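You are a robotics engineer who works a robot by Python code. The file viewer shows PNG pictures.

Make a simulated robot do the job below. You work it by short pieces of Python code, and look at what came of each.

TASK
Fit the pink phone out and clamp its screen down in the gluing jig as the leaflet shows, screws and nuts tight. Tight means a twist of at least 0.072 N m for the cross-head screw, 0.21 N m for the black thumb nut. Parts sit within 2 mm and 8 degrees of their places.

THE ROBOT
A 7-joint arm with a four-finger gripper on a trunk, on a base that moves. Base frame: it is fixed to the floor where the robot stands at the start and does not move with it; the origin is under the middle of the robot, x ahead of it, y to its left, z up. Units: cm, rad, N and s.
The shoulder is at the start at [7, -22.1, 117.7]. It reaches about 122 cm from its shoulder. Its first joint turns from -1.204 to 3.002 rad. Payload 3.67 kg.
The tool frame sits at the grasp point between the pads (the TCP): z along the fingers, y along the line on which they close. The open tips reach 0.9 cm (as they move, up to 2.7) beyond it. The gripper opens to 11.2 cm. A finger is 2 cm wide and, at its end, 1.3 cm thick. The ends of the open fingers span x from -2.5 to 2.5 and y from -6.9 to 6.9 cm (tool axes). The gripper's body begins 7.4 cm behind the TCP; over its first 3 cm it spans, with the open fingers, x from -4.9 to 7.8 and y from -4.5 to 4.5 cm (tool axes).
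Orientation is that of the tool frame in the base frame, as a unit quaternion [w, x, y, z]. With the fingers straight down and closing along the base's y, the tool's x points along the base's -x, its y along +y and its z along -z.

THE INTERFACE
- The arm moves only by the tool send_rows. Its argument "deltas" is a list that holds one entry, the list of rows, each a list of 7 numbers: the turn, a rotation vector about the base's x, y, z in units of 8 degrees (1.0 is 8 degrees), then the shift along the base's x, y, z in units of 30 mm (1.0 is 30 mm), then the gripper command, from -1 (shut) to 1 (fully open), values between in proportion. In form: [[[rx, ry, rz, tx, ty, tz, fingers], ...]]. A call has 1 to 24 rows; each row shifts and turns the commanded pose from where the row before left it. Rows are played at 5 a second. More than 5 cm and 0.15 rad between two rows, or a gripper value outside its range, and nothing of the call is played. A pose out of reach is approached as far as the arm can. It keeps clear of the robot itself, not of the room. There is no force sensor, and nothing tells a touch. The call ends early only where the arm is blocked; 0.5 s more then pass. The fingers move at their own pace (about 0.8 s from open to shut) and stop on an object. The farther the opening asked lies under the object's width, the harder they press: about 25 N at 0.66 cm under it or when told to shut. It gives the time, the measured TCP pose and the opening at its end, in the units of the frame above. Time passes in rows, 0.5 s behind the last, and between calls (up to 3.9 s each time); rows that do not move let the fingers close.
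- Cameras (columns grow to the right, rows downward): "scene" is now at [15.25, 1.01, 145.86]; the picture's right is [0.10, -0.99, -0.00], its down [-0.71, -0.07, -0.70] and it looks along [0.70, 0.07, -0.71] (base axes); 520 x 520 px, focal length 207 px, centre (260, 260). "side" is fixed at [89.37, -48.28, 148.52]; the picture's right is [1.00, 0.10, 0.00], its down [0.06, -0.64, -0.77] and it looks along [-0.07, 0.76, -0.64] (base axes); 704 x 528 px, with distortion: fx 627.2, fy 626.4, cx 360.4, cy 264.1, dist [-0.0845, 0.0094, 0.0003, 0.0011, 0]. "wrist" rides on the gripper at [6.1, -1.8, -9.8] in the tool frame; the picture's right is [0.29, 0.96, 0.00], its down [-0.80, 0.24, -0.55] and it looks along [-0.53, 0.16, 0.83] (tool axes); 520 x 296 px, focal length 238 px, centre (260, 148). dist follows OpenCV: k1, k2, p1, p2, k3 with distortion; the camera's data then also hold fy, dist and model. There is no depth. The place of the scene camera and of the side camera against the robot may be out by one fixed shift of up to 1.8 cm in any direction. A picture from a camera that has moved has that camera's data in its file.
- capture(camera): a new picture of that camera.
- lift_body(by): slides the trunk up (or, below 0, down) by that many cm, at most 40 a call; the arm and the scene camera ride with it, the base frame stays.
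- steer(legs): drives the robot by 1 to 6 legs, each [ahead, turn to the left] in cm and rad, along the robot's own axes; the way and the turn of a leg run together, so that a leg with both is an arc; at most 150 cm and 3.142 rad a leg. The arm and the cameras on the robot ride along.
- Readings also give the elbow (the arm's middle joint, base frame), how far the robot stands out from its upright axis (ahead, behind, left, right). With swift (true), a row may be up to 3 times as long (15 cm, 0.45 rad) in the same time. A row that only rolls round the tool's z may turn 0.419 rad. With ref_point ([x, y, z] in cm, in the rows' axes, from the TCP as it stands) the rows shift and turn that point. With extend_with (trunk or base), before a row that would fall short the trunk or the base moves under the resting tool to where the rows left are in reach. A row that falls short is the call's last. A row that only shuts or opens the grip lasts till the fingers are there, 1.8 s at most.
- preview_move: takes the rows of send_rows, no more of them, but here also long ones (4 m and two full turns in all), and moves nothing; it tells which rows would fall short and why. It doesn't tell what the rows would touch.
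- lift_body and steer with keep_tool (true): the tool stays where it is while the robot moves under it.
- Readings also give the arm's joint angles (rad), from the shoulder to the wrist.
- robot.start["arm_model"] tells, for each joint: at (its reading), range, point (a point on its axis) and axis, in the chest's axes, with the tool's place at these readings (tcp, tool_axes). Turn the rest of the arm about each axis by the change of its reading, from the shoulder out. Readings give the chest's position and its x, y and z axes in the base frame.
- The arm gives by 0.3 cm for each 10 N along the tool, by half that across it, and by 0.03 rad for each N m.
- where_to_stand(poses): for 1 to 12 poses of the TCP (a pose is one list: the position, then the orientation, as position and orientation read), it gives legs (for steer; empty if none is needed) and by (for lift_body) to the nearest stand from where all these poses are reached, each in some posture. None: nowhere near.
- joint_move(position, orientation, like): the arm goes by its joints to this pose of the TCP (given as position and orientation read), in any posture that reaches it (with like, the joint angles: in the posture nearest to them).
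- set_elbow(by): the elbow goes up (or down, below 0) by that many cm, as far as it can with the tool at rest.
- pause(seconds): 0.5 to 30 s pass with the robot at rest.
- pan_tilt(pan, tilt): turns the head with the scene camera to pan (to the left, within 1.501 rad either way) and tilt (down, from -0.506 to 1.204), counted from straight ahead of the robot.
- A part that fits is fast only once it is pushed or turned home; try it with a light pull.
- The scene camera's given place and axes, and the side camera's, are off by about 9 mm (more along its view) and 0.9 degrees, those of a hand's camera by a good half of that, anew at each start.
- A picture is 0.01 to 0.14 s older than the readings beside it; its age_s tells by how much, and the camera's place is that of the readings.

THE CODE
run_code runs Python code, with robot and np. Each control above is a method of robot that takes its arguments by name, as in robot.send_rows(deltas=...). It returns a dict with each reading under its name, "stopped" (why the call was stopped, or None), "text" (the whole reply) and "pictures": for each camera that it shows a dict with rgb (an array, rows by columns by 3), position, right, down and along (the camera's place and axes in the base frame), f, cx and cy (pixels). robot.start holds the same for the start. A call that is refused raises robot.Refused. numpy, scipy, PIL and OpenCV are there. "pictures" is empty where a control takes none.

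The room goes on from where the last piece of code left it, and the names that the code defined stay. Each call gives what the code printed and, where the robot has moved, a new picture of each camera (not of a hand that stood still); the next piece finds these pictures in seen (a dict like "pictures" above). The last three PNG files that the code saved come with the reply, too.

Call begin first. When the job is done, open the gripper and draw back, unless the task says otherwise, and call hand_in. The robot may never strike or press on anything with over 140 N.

Request:
begin()

```text
The code runs in /workdir/runs/start0.
clock: 0.0
position: [62.21, 13.05, 111.91]
orientation: [0.0, 0.0, 1.0, 0.0]
grip_width: 11.18
joint angles: [2.196, 0.25, 1.192, 1.812, 2.136, 1.269, -1.785]
elbow: [49.39, -31.68, 146.36]
trunk travel left (down, up): [-62.5, 21.5]
robot x, y, heading: [0.15, -0.23, -0.001]
stands out: [67.5, 28.0, 30.0, 39.6]
chest position: [-0.04, 0.1, 117.6]
chest axes: [[1.0, 0.0, -0.0002], [0.0, 1.0, 0.0002], [0.0002, -0.0002, 1.0]]
head pan, tilt: [0.101, 0.791]
at 0 s; pictures: scene, wrist, side
```

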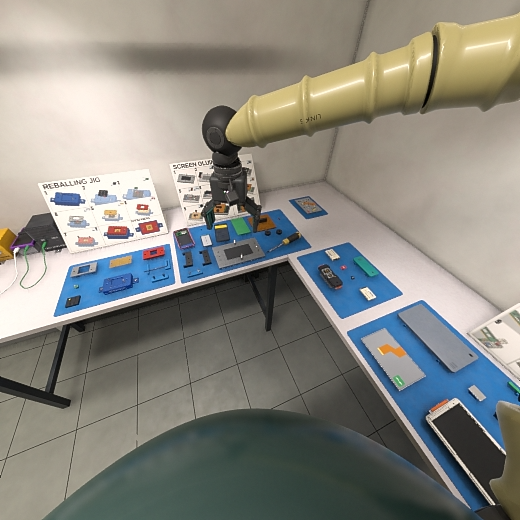

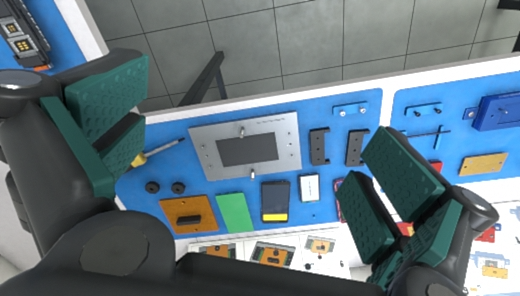

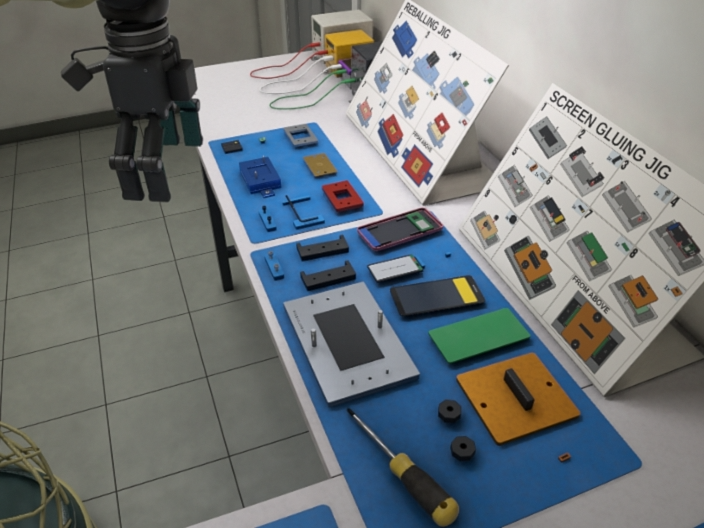

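```python
import numpy as np, cv2, json
from PIL import Image
s=robot.start
print(s.keys())
for k,v in s.items():
    if k not in('pictures','text'): print(k,v)
for k,p in s['pictures'].items():
    print(k,{a:b for a,b in p.items() if a!='rgb'})
def crop(p,x0,y0,x1,y1,sc,name):
    im=p['rgb'] if isinstance(p,dict) else p
    im=Image.fromarray(im[y0:y1,x0:x1]).resize((int((x1-x0)*sc),int((y1-y0)*sc)),Image.LANCZOS); im.save(name)
crop(s['pictures']['side'],460,70,704,400,4,'a.png')
crop(s['pictures']['side'],240,190,660,528,3,'b.png')
```

```text
dict_keys(['stopped', 'text', 'clock', 'position', 'orientation', 'grip_width', 'joint angles', 'elbow', 'trunk travel left (down, up)', 'robot x, y, heading', 'stands out', 'chest position', 'chest axes', 'head pan, tilt', 'pictures', 'arm_model'])
stopped None
clock 0.0
position [62.21, 13.05, 111.91]
orientation [0.0, 0.0, 1.0, 0.0]
grip_width 11.18
joint angles [2.196, 0.25, 1.192, 1.812, 2.136, 1.269, -1.785]
elbow [49.39, -31.68, 146.36]
trunk travel left (down, up) [-62.5, 21.5]
robot x, y, heading [0.15, -0.23, -0.001]
stands out [67.5, 28.0, 30.0, 39.6]
chest position [-0.04, 0.1, 117.6]
chest axes [[1.0, 0.0, -0.0002], [0.0, 1.0, 0.0002], [0.0002, -0.0002, 1.0]]
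head pan, tilt [0.101, 0.791]
arm_model {'at': [2.19615, 0.24906, 1.19154, 1.81218, 2.13576, 1.2692, -1.7853], 'range': [[-1.15192, 2.96706], [-0.40143, 2.56563], [-2.56563, 2.56563], [0.03491, 2.51327], [-2.86234, 2.86234], [-2.00713, 2.00713], [-3.00197, 3.00197]], 'point': [[6.98, -13.59, 0.01], [6.98, -22.12, 0.01], [19.23, -25.97, 8.87], [49.3, -31.65, 28.92], [55.56, -17.4, 26.22], [62.18, 13.05, 16.52], [62.18, 13.05, 11.02]], 'axis': [[0.0, -1.0, 0.0002], [0.5855, -0.0002, -0.8107], [0.7856, -0.2464, 0.5675], [-0.4699, 0.3589, 0.8064], [0.2029, 0.933, -0.2971], [-0.9772, 0.2125, -0.0001], [0.0001, -0.0001, -1.0]], 'slides': [False, False, False, False, False, False, False], 'tcp': [62.18, 13.05, -5.63], 'tool_axes': [[-1.0, -0.0004, -0.0001], [-0.0004, 1.0, -0.0001], [0.0001, -0.0001, -1.0]]}
scene {'position': array([ 15.25,   1.01, 145.86]), 'right': array([ 1.013e-01, -9.949e-01, -2.000e-04]), 'down': array([-0.7074, -0.0718, -0.7031]), 'along': array([ 0.6995,  0.0714, -0.711 ]), 'f': 207.3, 'cx': 260.0, 'cy': 260.0, 'age_s': 0.023}
wrist {'position': array([ 56.12,  11.08, 121.82]), 'right': array([-0.2874,  0.9578,  0.0013]), 'down': array([0.7975, 0.2385, 0.5541]), 'along': array([ 0.5305,  0.1603, -0.8324]), 'f': 238.4, 'cx': 260.0, 'cy': 148.0, 'age_s': 0.021}
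side {'position': array([ 89.37, -48.28, 148.52]), 'right': array([0.9953, 0.0964, 0.    ]), 'down': array([ 0.062 , -0.6402, -0.7657]), 'along': array([-0.0738,  0.7621, -0.6432]), 'f': 627.2, 'cx': 360.4, 'cy': 264.1, 'fy': 626.4, 'dist': array([-0.0845,  0.0094,  0.0003,  0.0011,  0.    ]), 'model': 'radial', 'age_s': 0.088}
at 0 s; pictures: a.png, b.png
```

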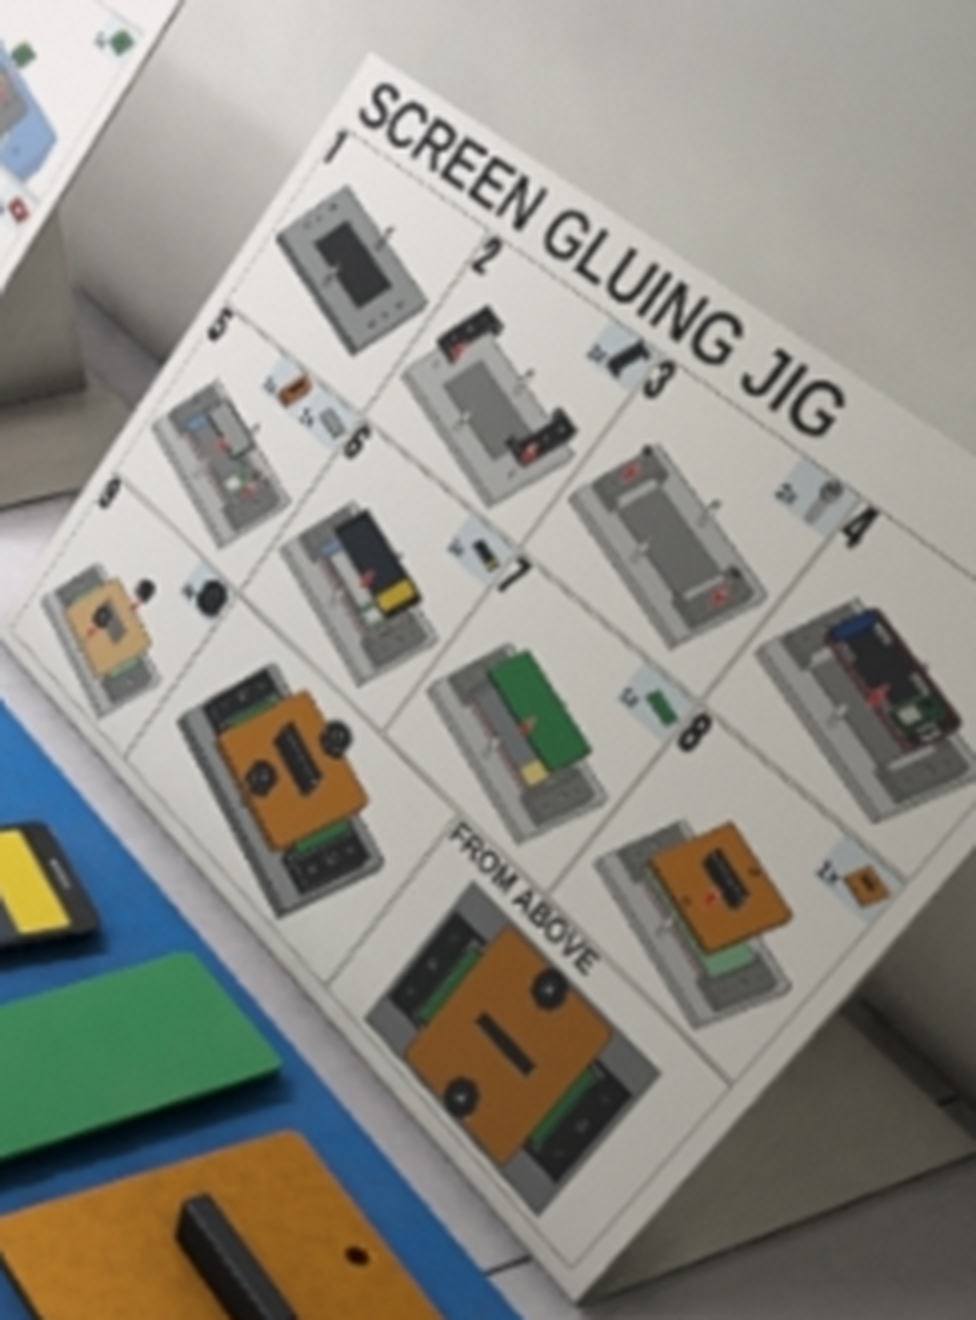

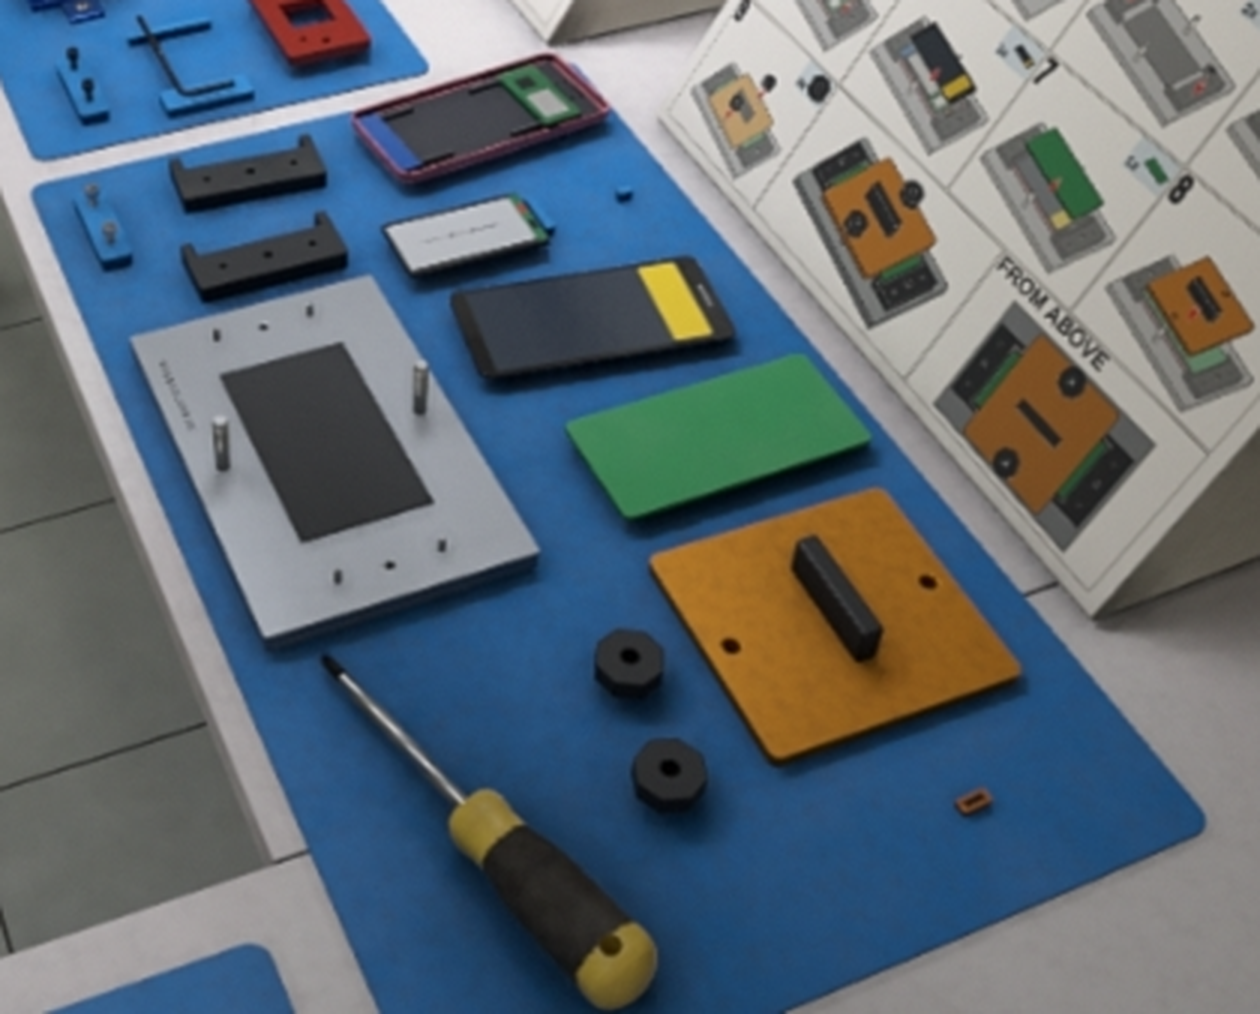

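```python
from scipy.spatial.transform import Rotation as Rot
import time
def camR(p): return np.array([p['right'],p['down'],p['along']],float)
def ray(p,u,v):
    fy=p.get('fy',p['f'])
    if 'dist' in p:
        K=np.array([[p['f'],0,p['cx']],[0,fy,p['cy']],[0,0,1]])
        x,y=cv2.undistortPoints(np.array([[[u,v]]],float),K,np.array(p['dist'],float))[0,0]
    else: x,y=(u-p['cx'])/p['f'],(v-p['cy'])/fy
    d=camR(p).T@np.array([x,y,1.]); return np.array(p['position'],float),d/np.linalg.norm(d)
def proj(p,X):
    X=np.atleast_2d(np.array(X,float)); c=(X-p['position'])@camR(p).T
    x=c[:,0]/c[:,2]; y=c[:,1]/c[:,2]
    if 'dist' in p:
        k1,k2,p1,p2,k3=p['dist']; r2=x*x+y*y; f=1+k1*r2+k2*r2**2+k3*r2**3
        x,y=x*f+2*p1*x*y+p2*(r2+2*x*x), y*f+p1*(r2+2*y*y)+2*p2*x*y
    return np.stack([p['cx']+p['f']*x,p['cy']+p.get('fy',p['f'])*y],1).squeeze()
def onz(p,u,v,z):
    o,d=ray(p,u,v); return o+d*(z-o[2])/d[2]
def tri(obs):
    A=np.zeros((3,3));b=np.zeros(3)
    for p,u,v in obs:
        o,d=ray(p,u,v); M=np.eye(3)-np.outer(d,d); A+=M; b+=M@o
    X=np.linalg.solve(A,b)
    return X,[np.round(proj(p,X)-[u,v],1).tolist() for p,u,v in obs]
P0=s['pictures']
np.set_printoptions(precision=3,suppress=True,linewidth=150)
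sd,w,sc=P0['side'],P0['wrist'],P0['scene']
for n,a,b in [('jig c1',(283.5,302.5),(296,112)),('jig c2',(364,281.5),(302,168)),('jig c3',(419,373.5),(208,181)),('jig c4',(329,402.5),(188,128)),('nut',(450,408.5),(178,187)),('nut2',(463,446),(152,186.5))]:
    print(n,tri([(sd,*a),(w,*b)]))
for n,a,b in [('leaf TL',(552,83),(169,164)),('leaf BL',(461,228),(186,225))]:
    print(n,tri([(sd,*a),(sc,*b)]))
crop(sc,140,130,340,300,5,'a.png')
crop(w,100,70,420,280,4,'b.png')
```

```text
jig c1 (array([71.31 , 22.074, 81.428]), [[5.5, -5.2], [-2.5, -6.0]])
jig c2 (array([83.144, 28.052, 81.607]), [[3.6, -5.2], [-2.2, -4.4]])
jig c3 (array([92.598,  9.649, 81.448]), [[4.6, -5.6], [-1.8, -4.2]])
jig c4 (array([80.84 ,  3.656, 80.931]), [[5.4, -4.4], [-2.0, -4.4]])
nut (array([96.643,  3.661, 81.476]), [[3.4, -3.9], [-1.2, -2.8]])
nut2 (array([98.232, -1.991, 81.429]), [[3.7, -4.0], [-1.2, -2.7]])
leaf TL (array([112.072,  53.961, 106.437]), [[2.5, -8.8], [1.7, 3.2]])
leaf BL (array([99.506, 47.514, 80.269]), [[3.5, -9.3], [2.2, 3.0]])
at 0 s; pictures: a.png, b.png
```

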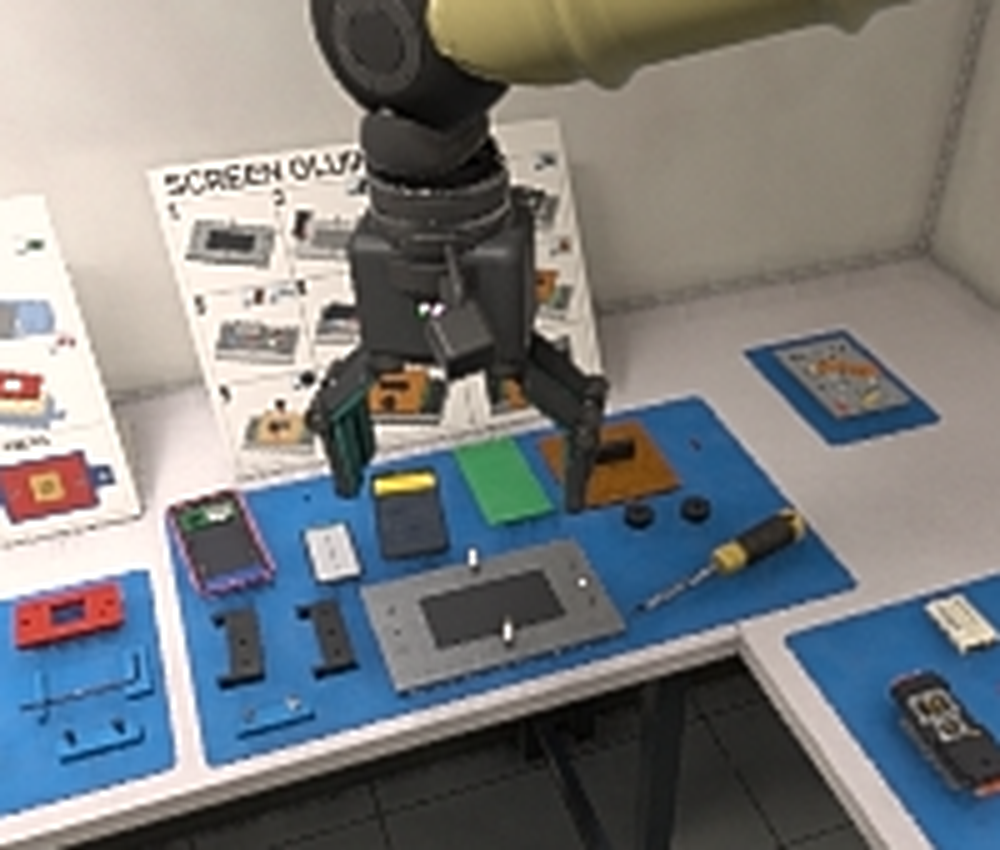

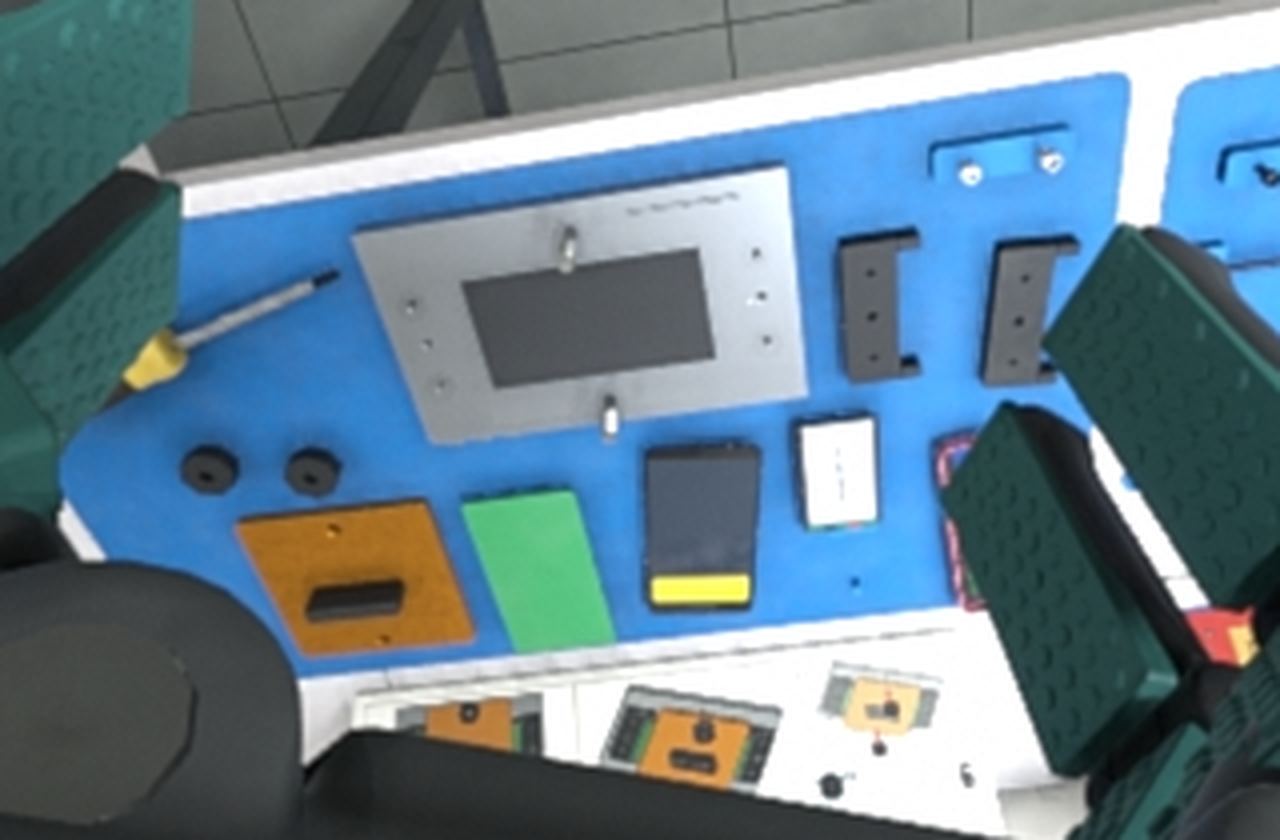

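```python
for n,uv in [('corner',(288,254)),('front L',(140,296)),('front LL',(0,335)),('right bench',(345,338)),('right bench2',(420,450)),('mat FL',(181,283)),('mat FR',(311,247)),('mat BR',(280,209))]:
    print(n,onz(sc,*uv,80))
print('leg', onz(sc,268,330,0), onz(sc,68,405,0))
for n,uv in [('pink',(400,230)),('small blue',(448,254)),('batt',(396,268)),('screen',(437,297)),('green',(480,335)),('orange',(518,398)),('small',(564,457)),('handle',(425,487)),('tip',(348,409)),('screws',(274,262)),('stop1',(323,247)),('stop2',(328,274)),('leafBR',(605,394)),('leafBL',(461,228)),('corner',(331,476))]:
    print(n,onz(sd,*uv,80.5))
def qz(yaw):
    # fingers down; yaw=0: tool x=-X, y=+Y
    return Rot.from_euler('z',yaw)*Rot.from_quat([0,1,0,0])
def wq(R): q=R.as_quat(); return [q[3],q[0],q[1],q[2]]
poses=[list(p)+wq(qz(0.47)) for p in [(88,42,82),(108,-2,82),(72,30,82),(82,16,82),(100,10,82),(95,-10,82),(82,16,105)]]
print(robot.where_to_stand(poses=poses))
```

```text
corner [85.208 -4.797 80.   ]
front L [56.207 51.204 80.   ]
front LL [36.849 89.261 80.   ]
right bench [ 47.306 -23.532  80.   ]
right bench2 [ 21.533 -36.026  80.   ]
mat FL [63.869 37.957 80.   ]
mat FR [ 91.165 -15.665  80.   ]
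mat BR [123.373   0.163  80.   ]
leg [86.692  2.357  0.   ] [ 28.697 115.34    0.   ]
pink [87.751 42.534 80.5  ]
small blue [96.312 36.463 80.5  ]
batt [87.594 31.877 80.5  ]
screen [94.46  25.389 80.5  ]
green [100.892  17.658  80.5  ]
orange [105.502   6.296  80.5  ]
small [110.463  -2.549  80.5  ]
handle [93.222 -8.17  80.5  ]
tip [82.807  2.371 80.5  ]
screws [66.924 31.454 80.5  ]
stop1 [74.627 36.305 80.5  ]
stop2 [76.472 29.258 80.5  ]
leafBR [117.556   7.985  80.5  ]
leafBL [98.747 44.224 80.5  ]
corner [81.862 -7.771 80.5  ]
{'stopped': None, 'text': 'legs: [[0.0, 0.588], [27.04, 0.0], [0.0, -0.588]]\nby: 0.0', 'legs': [[0.0, 0.588], [27.04, 0.0], [0.0, -0.588]], 'by': 0.0, 'pictures': {}}
at 0 s; pictures: scene, wrist, side
```

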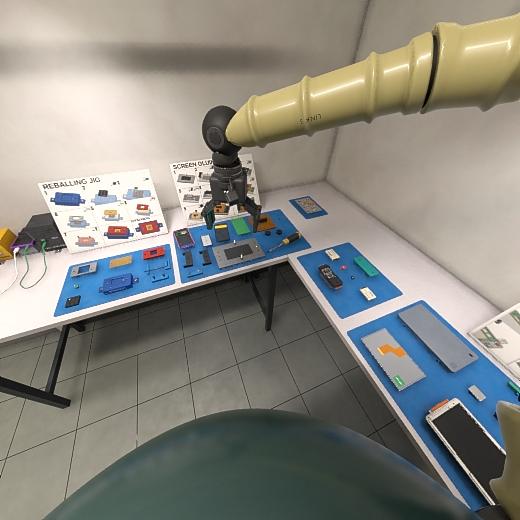

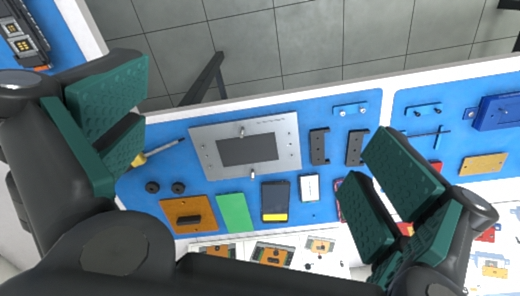

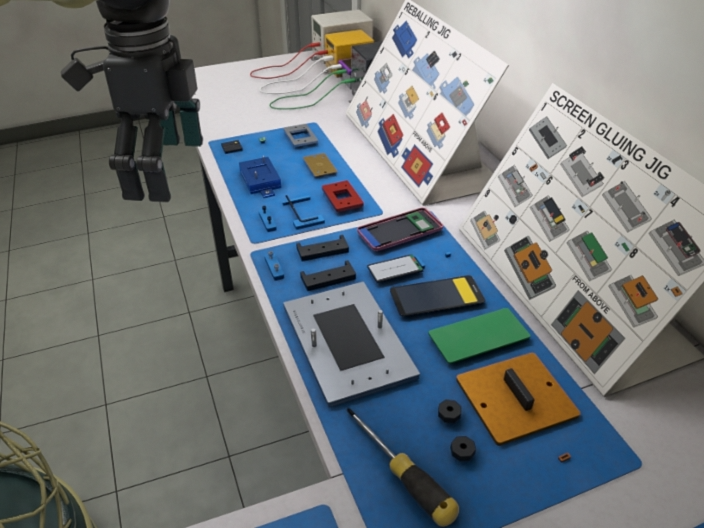

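```python
r=robot.steer(legs=[[0.0, 0.588], [27.04, 0.0], [0.0, -0.588]])
print(r['text'])
```

```text
clock: 5.3
position: [85.38, 25.89, 112.05]
orientation: [0.0, 0.015, 1.0, 0.001]
grip_width: 11.18
joint angles: [2.196, 0.25, 1.192, 1.812, 2.135, 1.271, -1.785]
elbow: [71.16, -18.35, 146.65]
trunk travel left (down, up): [-62.5, 21.5]
robot x, y, heading: [22.52, 14.76, -0.029]
stands out: [67.5, 28.0, 30.0, 39.6]
chest position: [22.71, 14.78, 117.64]
chest axes: [[0.9996, -0.0296, -0.0002], [0.0296, 0.9996, -0.0002], [0.0003, 0.0002, 1.0]]
head pan, tilt: [0.101, 0.791]
at 5 s; pictures: scene, wrist, side
```

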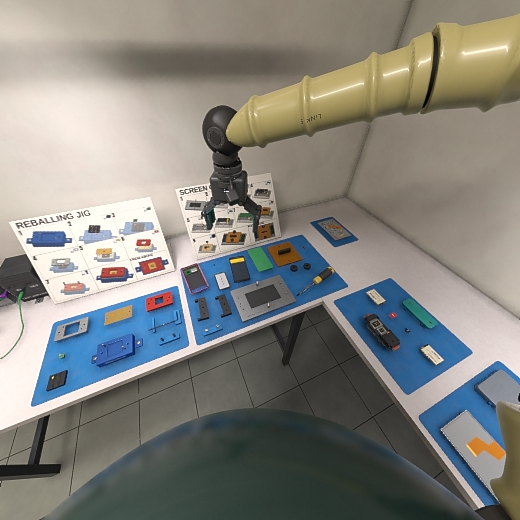

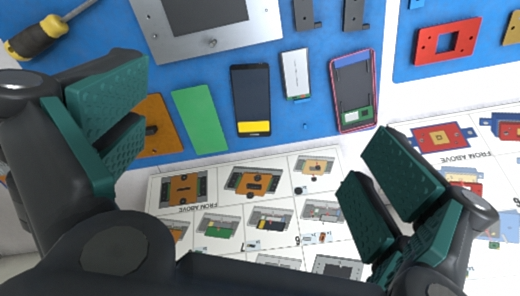

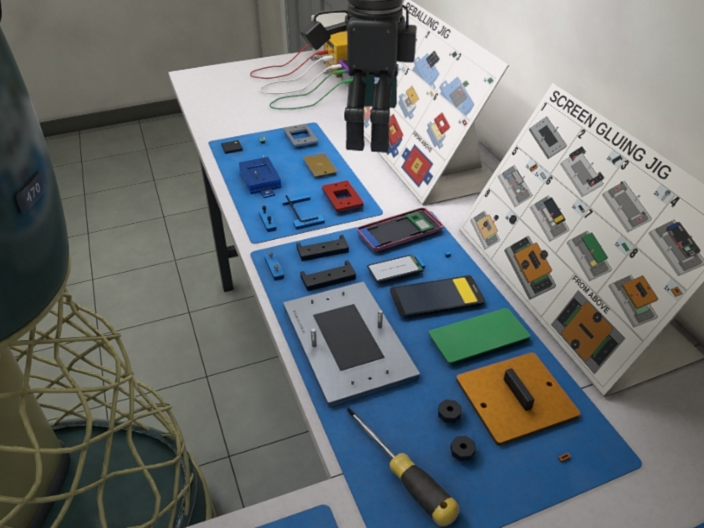

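```python
def qR(q): return Rot.from_quat([q[1],q[2],q[3],q[0]])
class St: pass
S=St(); S.p=np.array(r['position'],float); S.R=qR(r['orientation']); S.g=1.0; S.last=r
BA=np.radians(-62.6); B=Rot.from_euler('z',BA); BO=np.array([82.,16.,80.])
def b2w(p): return B.apply(p)+BO
def w2b(p): return B.inv().apply(np.array(p,float)-BO)
def gcmd(w): return float(np.clip(w/11.2*2-1,-1,1))
def mkrows(p0,R0,p1,R1,g,v=2.5,w=0.12,nmin=1):
    d=np.array(p1)-p0; rv=(R1*R0.inv()).as_rotvec()
    n=int(max(nmin,np.ceil(np.linalg.norm(d)/v-1e-9),np.ceil(np.linalg.norm(rv)/w-1e-9)))
    return [list(rv/n/np.radians(8))+list(d/n/3.0)+[g] for _ in range(n)]
def play(rows,**kw):
    for i in range(0,len(rows),24):
        ch=[[float(x) for x in row] for row in rows[i:i+24]]
        r=robot.send_rows(deltas=[ch],**kw); S.last=r
        for row in ch:
            S.p=S.p+np.array(row[3:6])*3; S.R=Rot.from_rotvec(np.array(row[:3])*np.radians(8))*S.R; S.g=row[6]
        if r['stopped']:
            print('STOPPED',r['stopped'],r['text']); S.p=np.array(r['position'],float); S.R=qR(r['orientation']); raise RuntimeError('stopped')
    return r
def goto(p=None,R=None,g=None,v=2.5,w=0.12,hold=0):
    p=S.p if p is None else np.array(p,float); R=S.R if R is None else R; g=S.g if g is None else g
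    rows=mkrows(S.p,S.R,p,R,g,v,w)+[[0]*6+[g]]*hold
    return play(rows)
def rep(r=None):
    r=r or S.last
    print('t',r['clock'],'b',w2b(r['position']),'err',B.inv().apply(np.array(r['position'])-S.p),'rerr',np.degrees(B.inv().apply((qR(r['orientation'])*S.R.inv()).as_rotvec())),'grip',r['grip_width'],'q',r['joint angles'])
CAMP=np.array([6.1,-1.8,-9.8])
w0=P0['wrist']; R0=qR(s['orientation'])
CAMP=R0.inv().apply(w0['position']-np.array(s['position'])); CAMR=R0.inv().apply(camR(w0)) # rows right, down, along in tool frame
print(CAMP,CAMR)
def Rb(yaw_deg,tilt=0):
    # bench-frame yaw: 0 => fingers close along bench X, tool x points to the robot (-Y). tilt: fingers lean toward -tool x
    return qz(BA+np.pi/2+np.radians(yaw_deg))*Rot.from_euler('y',np.radians(-tilt))
def lookpose(target_w,R,dist):
    al=R.apply(CAMR[2]); cam=np.array(target_w)-al*dist
    return cam-R.apply(CAMP)
def cap(c='wrist'):
    r=robot.capture(camera=c); p=r['pictures'][c]; 
    p['tp']=np.array(S.last['position']); p['tR']=qR(S.last['orientation']); return p
print(w2b([98.7,44.2,80.5]),w2b([117.6,8,80.5]),w2b([112,54,106]))
R=Rb(-12,25); print(B.inv().apply(R.apply(CAMR)))
p=lookpose(b2w([3,35,14]),R,30); print(w2b(p))
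goto(p,R); rep()
L=[cap()]
print(S.last.keys(), S.last['pictures'].keys())
```

```text
[ 6.09 -1.97 -9.91] [[ 0.287  0.958 -0.001]
 [-0.797  0.238 -0.554]
 [-0.53   0.16   0.832]]
[-17.351  27.804   0.5  ] [23.486 27.925  0.5  ] [-19.931  44.122  26.   ]
[[-0.991 -0.056 -0.12 ]
 [-0.132  0.528  0.839]
 [ 0.016  0.848 -0.53 ]]
[ 2.602 19.473 23.499]
t 7.4 b [ 2.304 19.373 23.73 ] err [-0.298 -0.1    0.231] rerr [-0.111 -0.11   0.101] grip 11.18 q [2.101, 0.288, 1.044, 1.785, 1.59, 0.942, -1.957]
dict_keys(['stopped', 'text', 'clock', 'position', 'orientation', 'grip_width', 'joint angles', 'elbow', "joints allow a turn about the tool's z of", 'trunk travel left (down, up)', 'robot x, y, heading', 'stands out', 'chest position', 'chest axes', 'head pan, tilt', 'pictures']) dict_keys([])
at 7 s; pictures: scene, wrist, side
```

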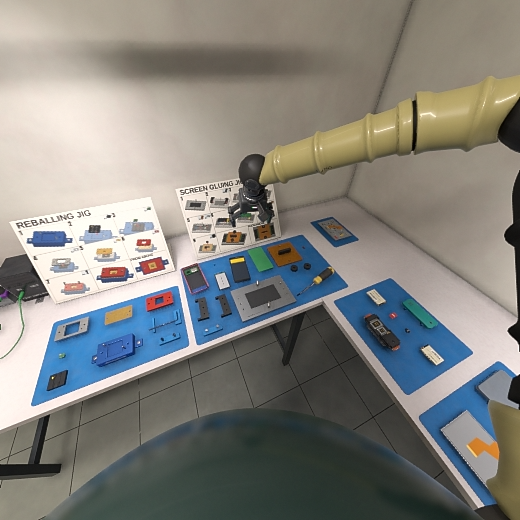

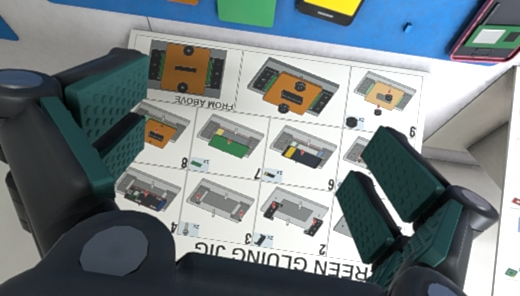

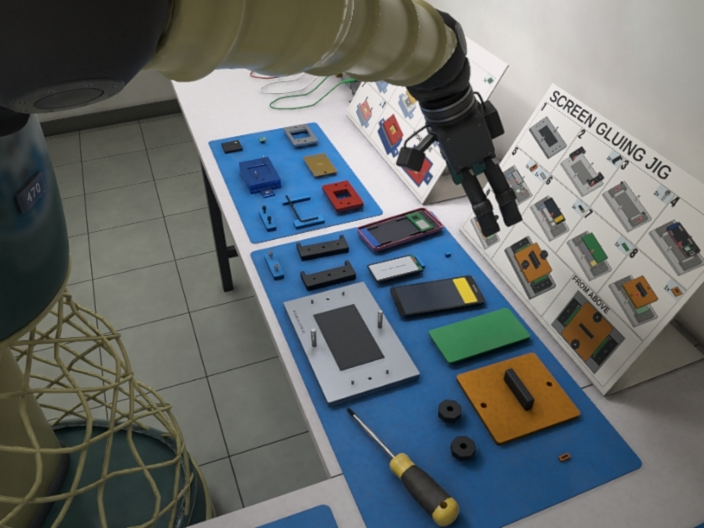

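```python
p=L[0]; print(p['tR'].inv().apply(p['position']-p['tp']), p['tR'].inv().apply(camR(p)))
print(S.last['text'])
for n,a,b in [('BR',(605,394),(132,29)),('BL',(461,228),(432,71)),('n2',(581,133),(323,251)),('n3',(624,164),(247,241)),('n7',(586,214),(262,173)),('n8',(633,253),(184,163)),('n9',(487,193),(412,132))]:
    X,e=tri([(sd,*a),(p,*b)]); print(n,w2b(X),e)
im=Image.fromarray(p['rgb']).rotate(180).resize((1560,888),Image.LANCZOS); im.save('a.png')
```

```text
[ 6.106 -2.041 -9.744] [[ 0.289  0.957 -0.   ]
 [-0.797  0.24  -0.555]
 [-0.531  0.16   0.832]]
clock: 7.4
position: [100.26, 22.87, 103.73]
orientation: [0.214, -0.132, 0.968, 0.028]
grip_width: 11.18
joint angles: [2.101, 0.288, 1.044, 1.785, 1.59, 0.942, -1.957]
elbow: [73.2, -20.57, 141.81]
joints allow a turn about the tool's z of: [4.887, -1.047]
trunk travel left (down, up): [-62.5, 21.5]
robot x, y, heading: [22.52, 14.76, -0.027]
stands out: [82.0, 28.0, 30.0, 42.4]
chest position: [22.72, 14.73, 117.64]
chest axes: [[0.9996, -0.0283, -0.0003], [0.0283, 0.9996, 0.0003], [0.0003, -0.0003, 1.0]]
head pan, tilt: [0.101, 0.791]
BR [22.899 29.423 -0.108] [[5.1, -3.7], [-0.3, -6.9]]
BL [-21.082  31.215  -2.27 ] [[4.5, -3.1], [3.5, -7.2]]
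n2 [-6.028 39.587 23.823] [[-0.7, -3.6], [-2.7, -4.4]]
n3 [ 3.156 40.341 23.594] [[0.1, -5.2], [-2.1, -5.8]]
n7 [ 2.447 36.726 15.581] [[1.9, -6.3], [-1.7, -7.4]]
n8 [12.643 37.08  15.556] [[2.8, -6.2], [-1.1, -7.0]]
n9 [-13.838  30.087  10.97 ] [[2.1, -6.2], [-2.3, -9.3]]
at 7 s; pictures: a.png
```

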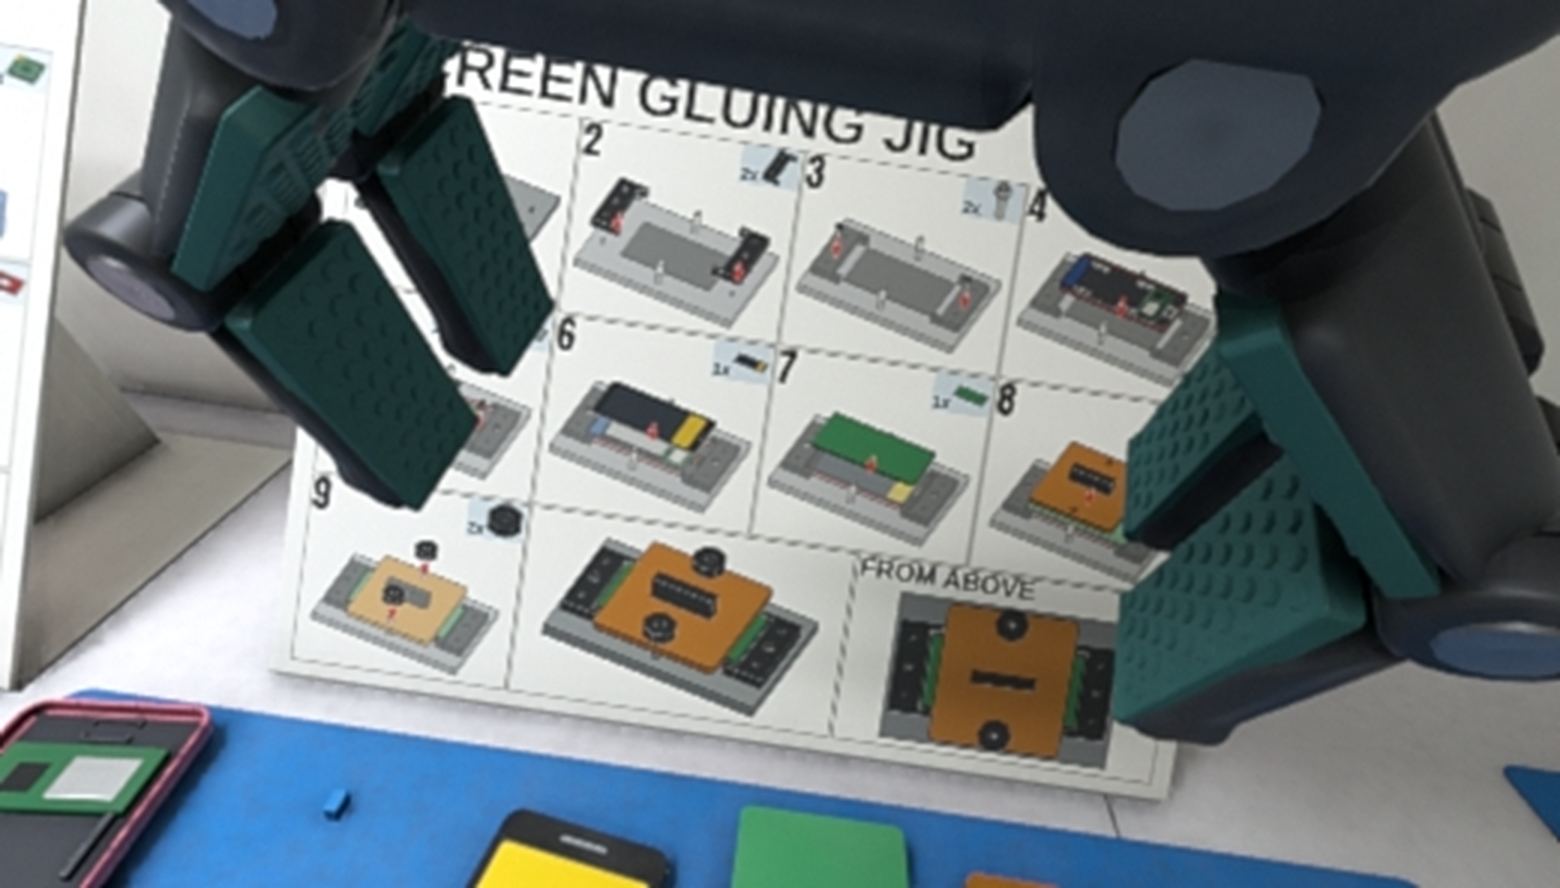

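```python
R=Rb(-16.7,30); print(B.inv().apply(R.apply(CAMR)))
R=Rb(-16.7,0); R=Rot.from_rotvec(B.apply([1,0,0])*np.radians(32))*R; print(B.inv().apply(R.apply(CAMR)))
LP={}
for name,(x,z) in [('2',(-2,21)),('1',(-12,21)),('5',(-12,13)),('6',(-2,13)),('7',(8,13)),('8',(18,13)),('4',(18,21)),('3',(8,21))]:
    p=lookpose(b2w([x,29+0.47*z,z]),R,21)
    goto(p,R,hold=1); rep(); LP[name]=cap()
def sheet(ims,name,cols=2,sc=2,rot=180,box=None):
    ims=[Image.fromarray(i['rgb'] if isinstance(i,dict) else i) for i in ims]
    if box: ims=[i.crop(box) for i in ims]
    ims=[i.rotate(rot).resize((int(i.width*sc),int(i.height*sc)),Image.LANCZOS) for i in ims]
    W,H=ims[0].size; o=Image.new('RGB',(W*cols,H*((len(ims)+cols-1)//cols)))
    for k,i in enumerate(ims): o.paste(i,(W*(k%cols),H*(k//cols)))
    o.save(name)
sheet([LP[k] for k in '1234'],'a.png',sc=3.5,box=(150,60,370,240))
sheet([LP[k] for k in '5678'],'b.png',sc=3.5,box=(150,60,370,240))
```

```text
[[-0.989  0.036 -0.143]
 [-0.11   0.465  0.879]
 [ 0.098  0.885 -0.456]]
[[-1.    -0.001  0.001]
 [ 0.001  0.412  0.911]
 [-0.001  0.911 -0.412]]
t 9.0 b [-1.906 30.634 24.73 ] err [0.208 0.218 0.086] rerr [-0.045 -0.255 -0.147] grip 11.18 q [2.007, 0.162, 1.101, 1.541, 1.573, 0.838, -1.918]
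t 10.4 b [-12.123  30.546  24.4  ] err [-0.009  0.13  -0.244] rerr [-0.045 -0.255 -0.147] grip 11.18 q [2.021, 0.024, 1.122, 1.525, 1.553, 0.866, -1.78]
t 11.8 b [-12.039  26.492  16.42 ] err [ 0.075 -0.163 -0.224] rerr [-0.045 -0.255 -0.147] grip 11.18 q [1.988, 0.033, 1.04, 1.653, 1.386, 0.796, -1.587]
t 13.2 b [-2.281 26.413 16.75 ] err [-0.167 -0.243  0.106] rerr [ 0.032 -0.114  0.131] grip 11.18 q [1.991, 0.171, 1.0, 1.67, 1.414, 0.742, -1.723]
t 14.6 b [ 7.72  26.714 16.49 ] err [-0.166  0.059 -0.154] rerr [ 0.032 -0.114  0.131] grip 11.18 q [1.977, 0.293, 0.965, 1.637, 1.473, 0.693, -1.909]
t 15.9 b [17.893 26.544 16.7  ] err [ 0.007 -0.112  0.056] rerr [ 0.032 -0.114  0.131] grip 11.18 q [1.957, 0.408, 0.955, 1.576, 1.566, 0.672, -2.138]
t 17.2 b [17.921 30.358 24.71 ] err [ 0.035 -0.057  0.066] rerr [-0.064 -0.01  -0.076] grip 11.18 q [1.986, 0.374, 1.038, 1.456, 1.716, 0.777, -2.286]
t 18.6 b [ 8.073 30.372 24.69 ] err [ 0.187 -0.043  0.046] rerr [ 0.035 -0.082  0.021] grip 11.18 q [2.021, 0.267, 1.033, 1.522, 1.653, 0.775, -2.084]
at 19 s; pictures: scene, wrist, side, a.png, b.png
```

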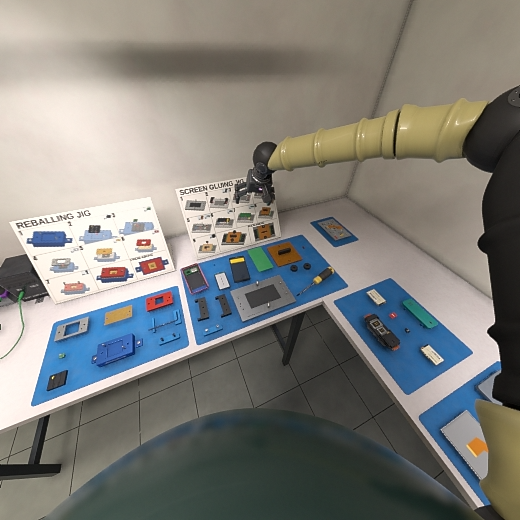

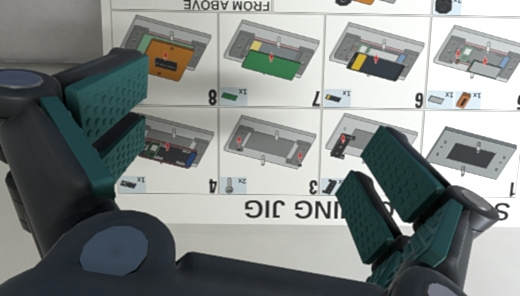

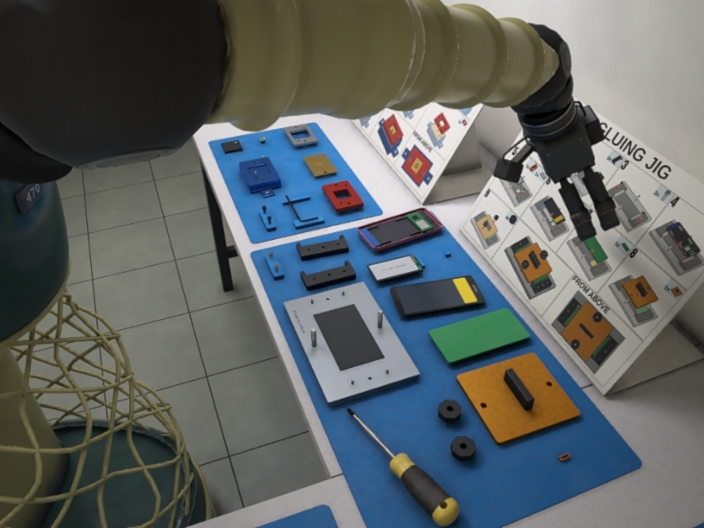

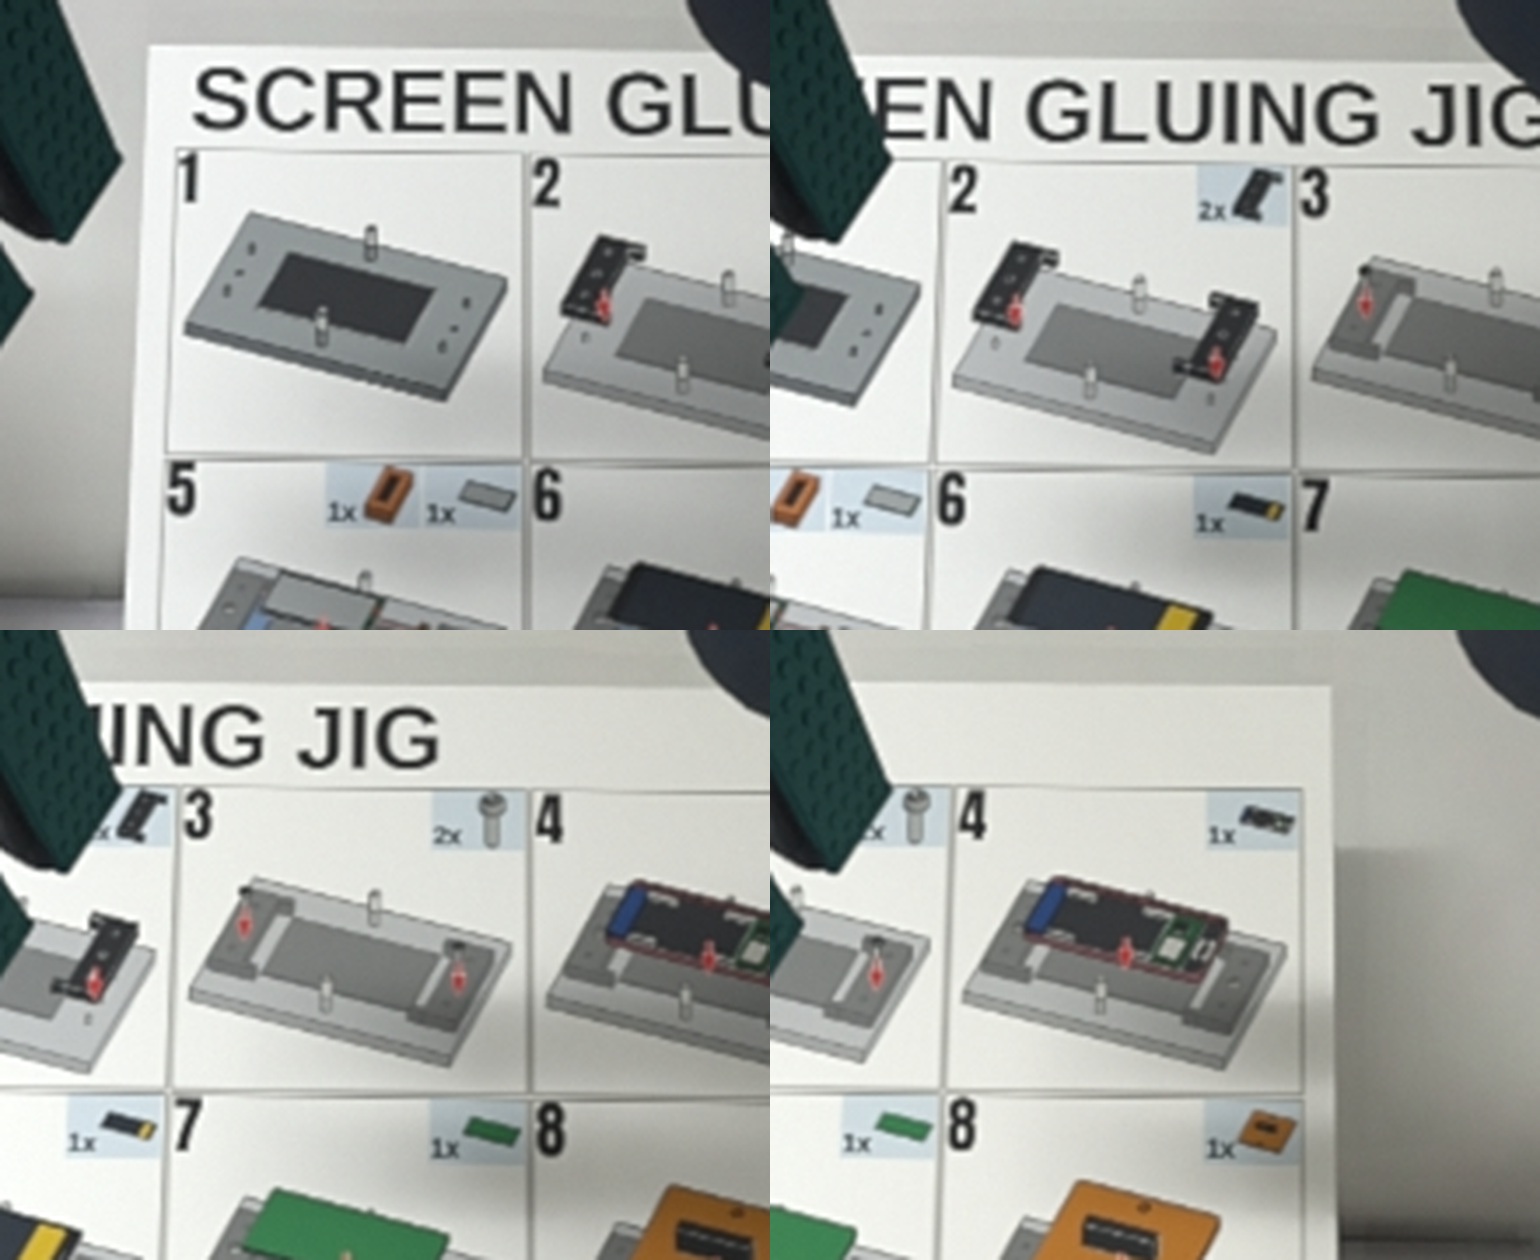

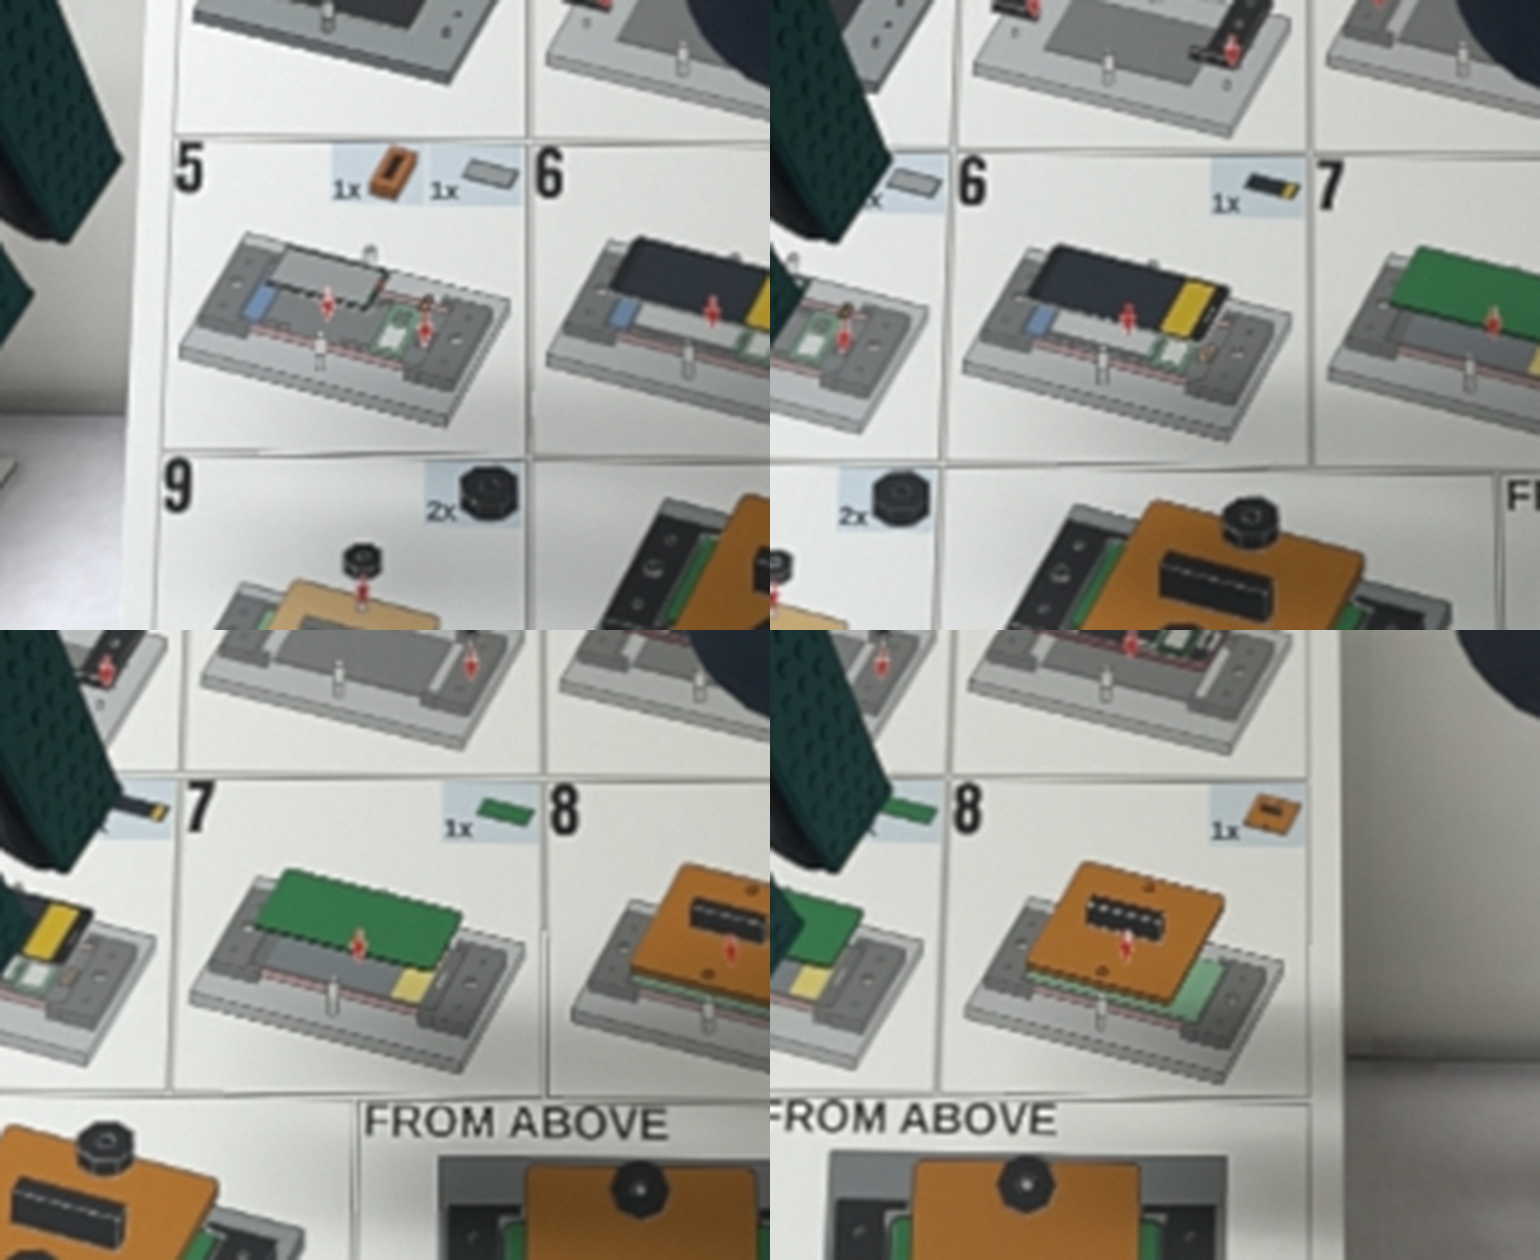

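```python
mask0=np.full((296,520),255,np.uint8)
cv2.fillPoly(mask0,[np.array([[0,60],[70,62],[112,42],[154,46],[154,150],[122,200],[182,220],[190,246],[360,270],[330,195],[355,150],[378,118],[460,178],[505,200],[505,296],[0,296]])],0)
sift=cv2.SIFT_create(contrastThreshold=0.02)
def feats(p):
    g=cv2.resize(cv2.cvtColor(p['rgb'],cv2.COLOR_RGB2GRAY),None,fx=2,fy=2,interpolation=cv2.INTER_CUBIC)
    k,d=sift.detectAndCompute(g,cv2.resize(mask0,None,fx=2,fy=2,interpolation=cv2.INTER_NEAREST))
    return np.array([x.pt for x in k])/2+0.125,d
def match(a,b,ratio=0.7):
    m=cv2.BFMatcher().knnMatch(a[1],b[1],k=2)
    return [(x.queryIdx,x.trainIdx) for x,y in m if x.distance<ratio*y.distance]
F={k:feats(p) for k,p in LP.items()}
pts=[]
for a,b in ['12','23','34','56','67','78','15','26','37','48']:
    for i,j in match(F[a],F[b]):
        X,e=tri([(LP[a],*F[a][0][i]),(LP[b],*F[b][0][j])])
        if np.abs(e).max()<3: pts.append(w2b(X))
pts=np.array(pts); pts=pts[(pts[:,2]>2)&(pts[:,2]<30)&(np.abs(pts[:,1]-31-0.47*pts[:,2])<4)]
A=np.c_[np.ones(len(pts)),pts[:,0],pts[:,2]]; c=np.linalg.lstsq(A,pts[:,1],rcond=None)[0]; print(len(pts),c,np.std(A@c-pts[:,1]))
LC=c
def onleaf(p,u,v):
    o,d=ray(p,u,v); o=w2b(o); d=B.inv().apply(d); n=np.array([-LC[1],1,-LC[2]]); t=(LC[0]-n@o)/(n@d); return o+t*d
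print(onleaf(LP['5'],370-345/3.5,240-310/3.5), onleaf(LP['4'],370-(1125-770)/3.5,240-(950-630)/3.5))
```

```text
2430 [30.095 -0.005  0.566] 0.4540985090087556
[-13.074  37.053  12.199] [17.098 41.289 19.933]
at 19 s; pictures: none, as the robot has not moved
```

```python
R=Rot.from_rotvec(B.apply([1,0,0])*np.radians(42))*Rb(-10,0)
n=np.array([0,-1,0.566]); n/=np.linalg.norm(n); nw=B.apply(n)
tips=np.array([[x,y,1.0] for x in(-2.5,2.5) for y in (-6.9,6.9)])
def leafpose(x,z,clear=2.0):
    T=b2w([x,30.1+0.566*z,z])
    d=ray(dict(position=np.zeros(3),right=R.apply(CAMR[0]),down=R.apply(CAMR[1]),along=R.apply(CAMR[2]),f=238.4,cx=260,cy=148),255,95)[1]
    for dist in np.arange(10,30,0.1):
        p=T-d*dist-R.apply(CAMP)
        if ((p+R.apply(tips)-T)@nw).min()>clear: return p,dist
LC2={}
for name,(x,z) in [('4',(17.1,19.9)),('6',(-3,12.3)),('5',(-13.0,12.3))]:
    p,d=leafpose(x,z); print(d,w2b(p))
    goto(p+nw*4,R); goto(p,R,hold=1); LC2[name]=cap(); goto(p+nw*4,R)
sheet([LC2[k] for k in '45'],'a.png',cols=1,sc=6,box=(160,20,360,180))
sheet([LC2[k] for k in '6'],'b.png',cols=1,sc=6,box=(160,20,360,180))
```

```text
15.59999999999998 [16.575 38.796 23.831]
15.59999999999998 [-3.525 34.495 16.231]
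15.59999999999998 [-13.525  34.495  16.231]
at 29 s; pictures: scene, wrist, side, a.png, b.png
```

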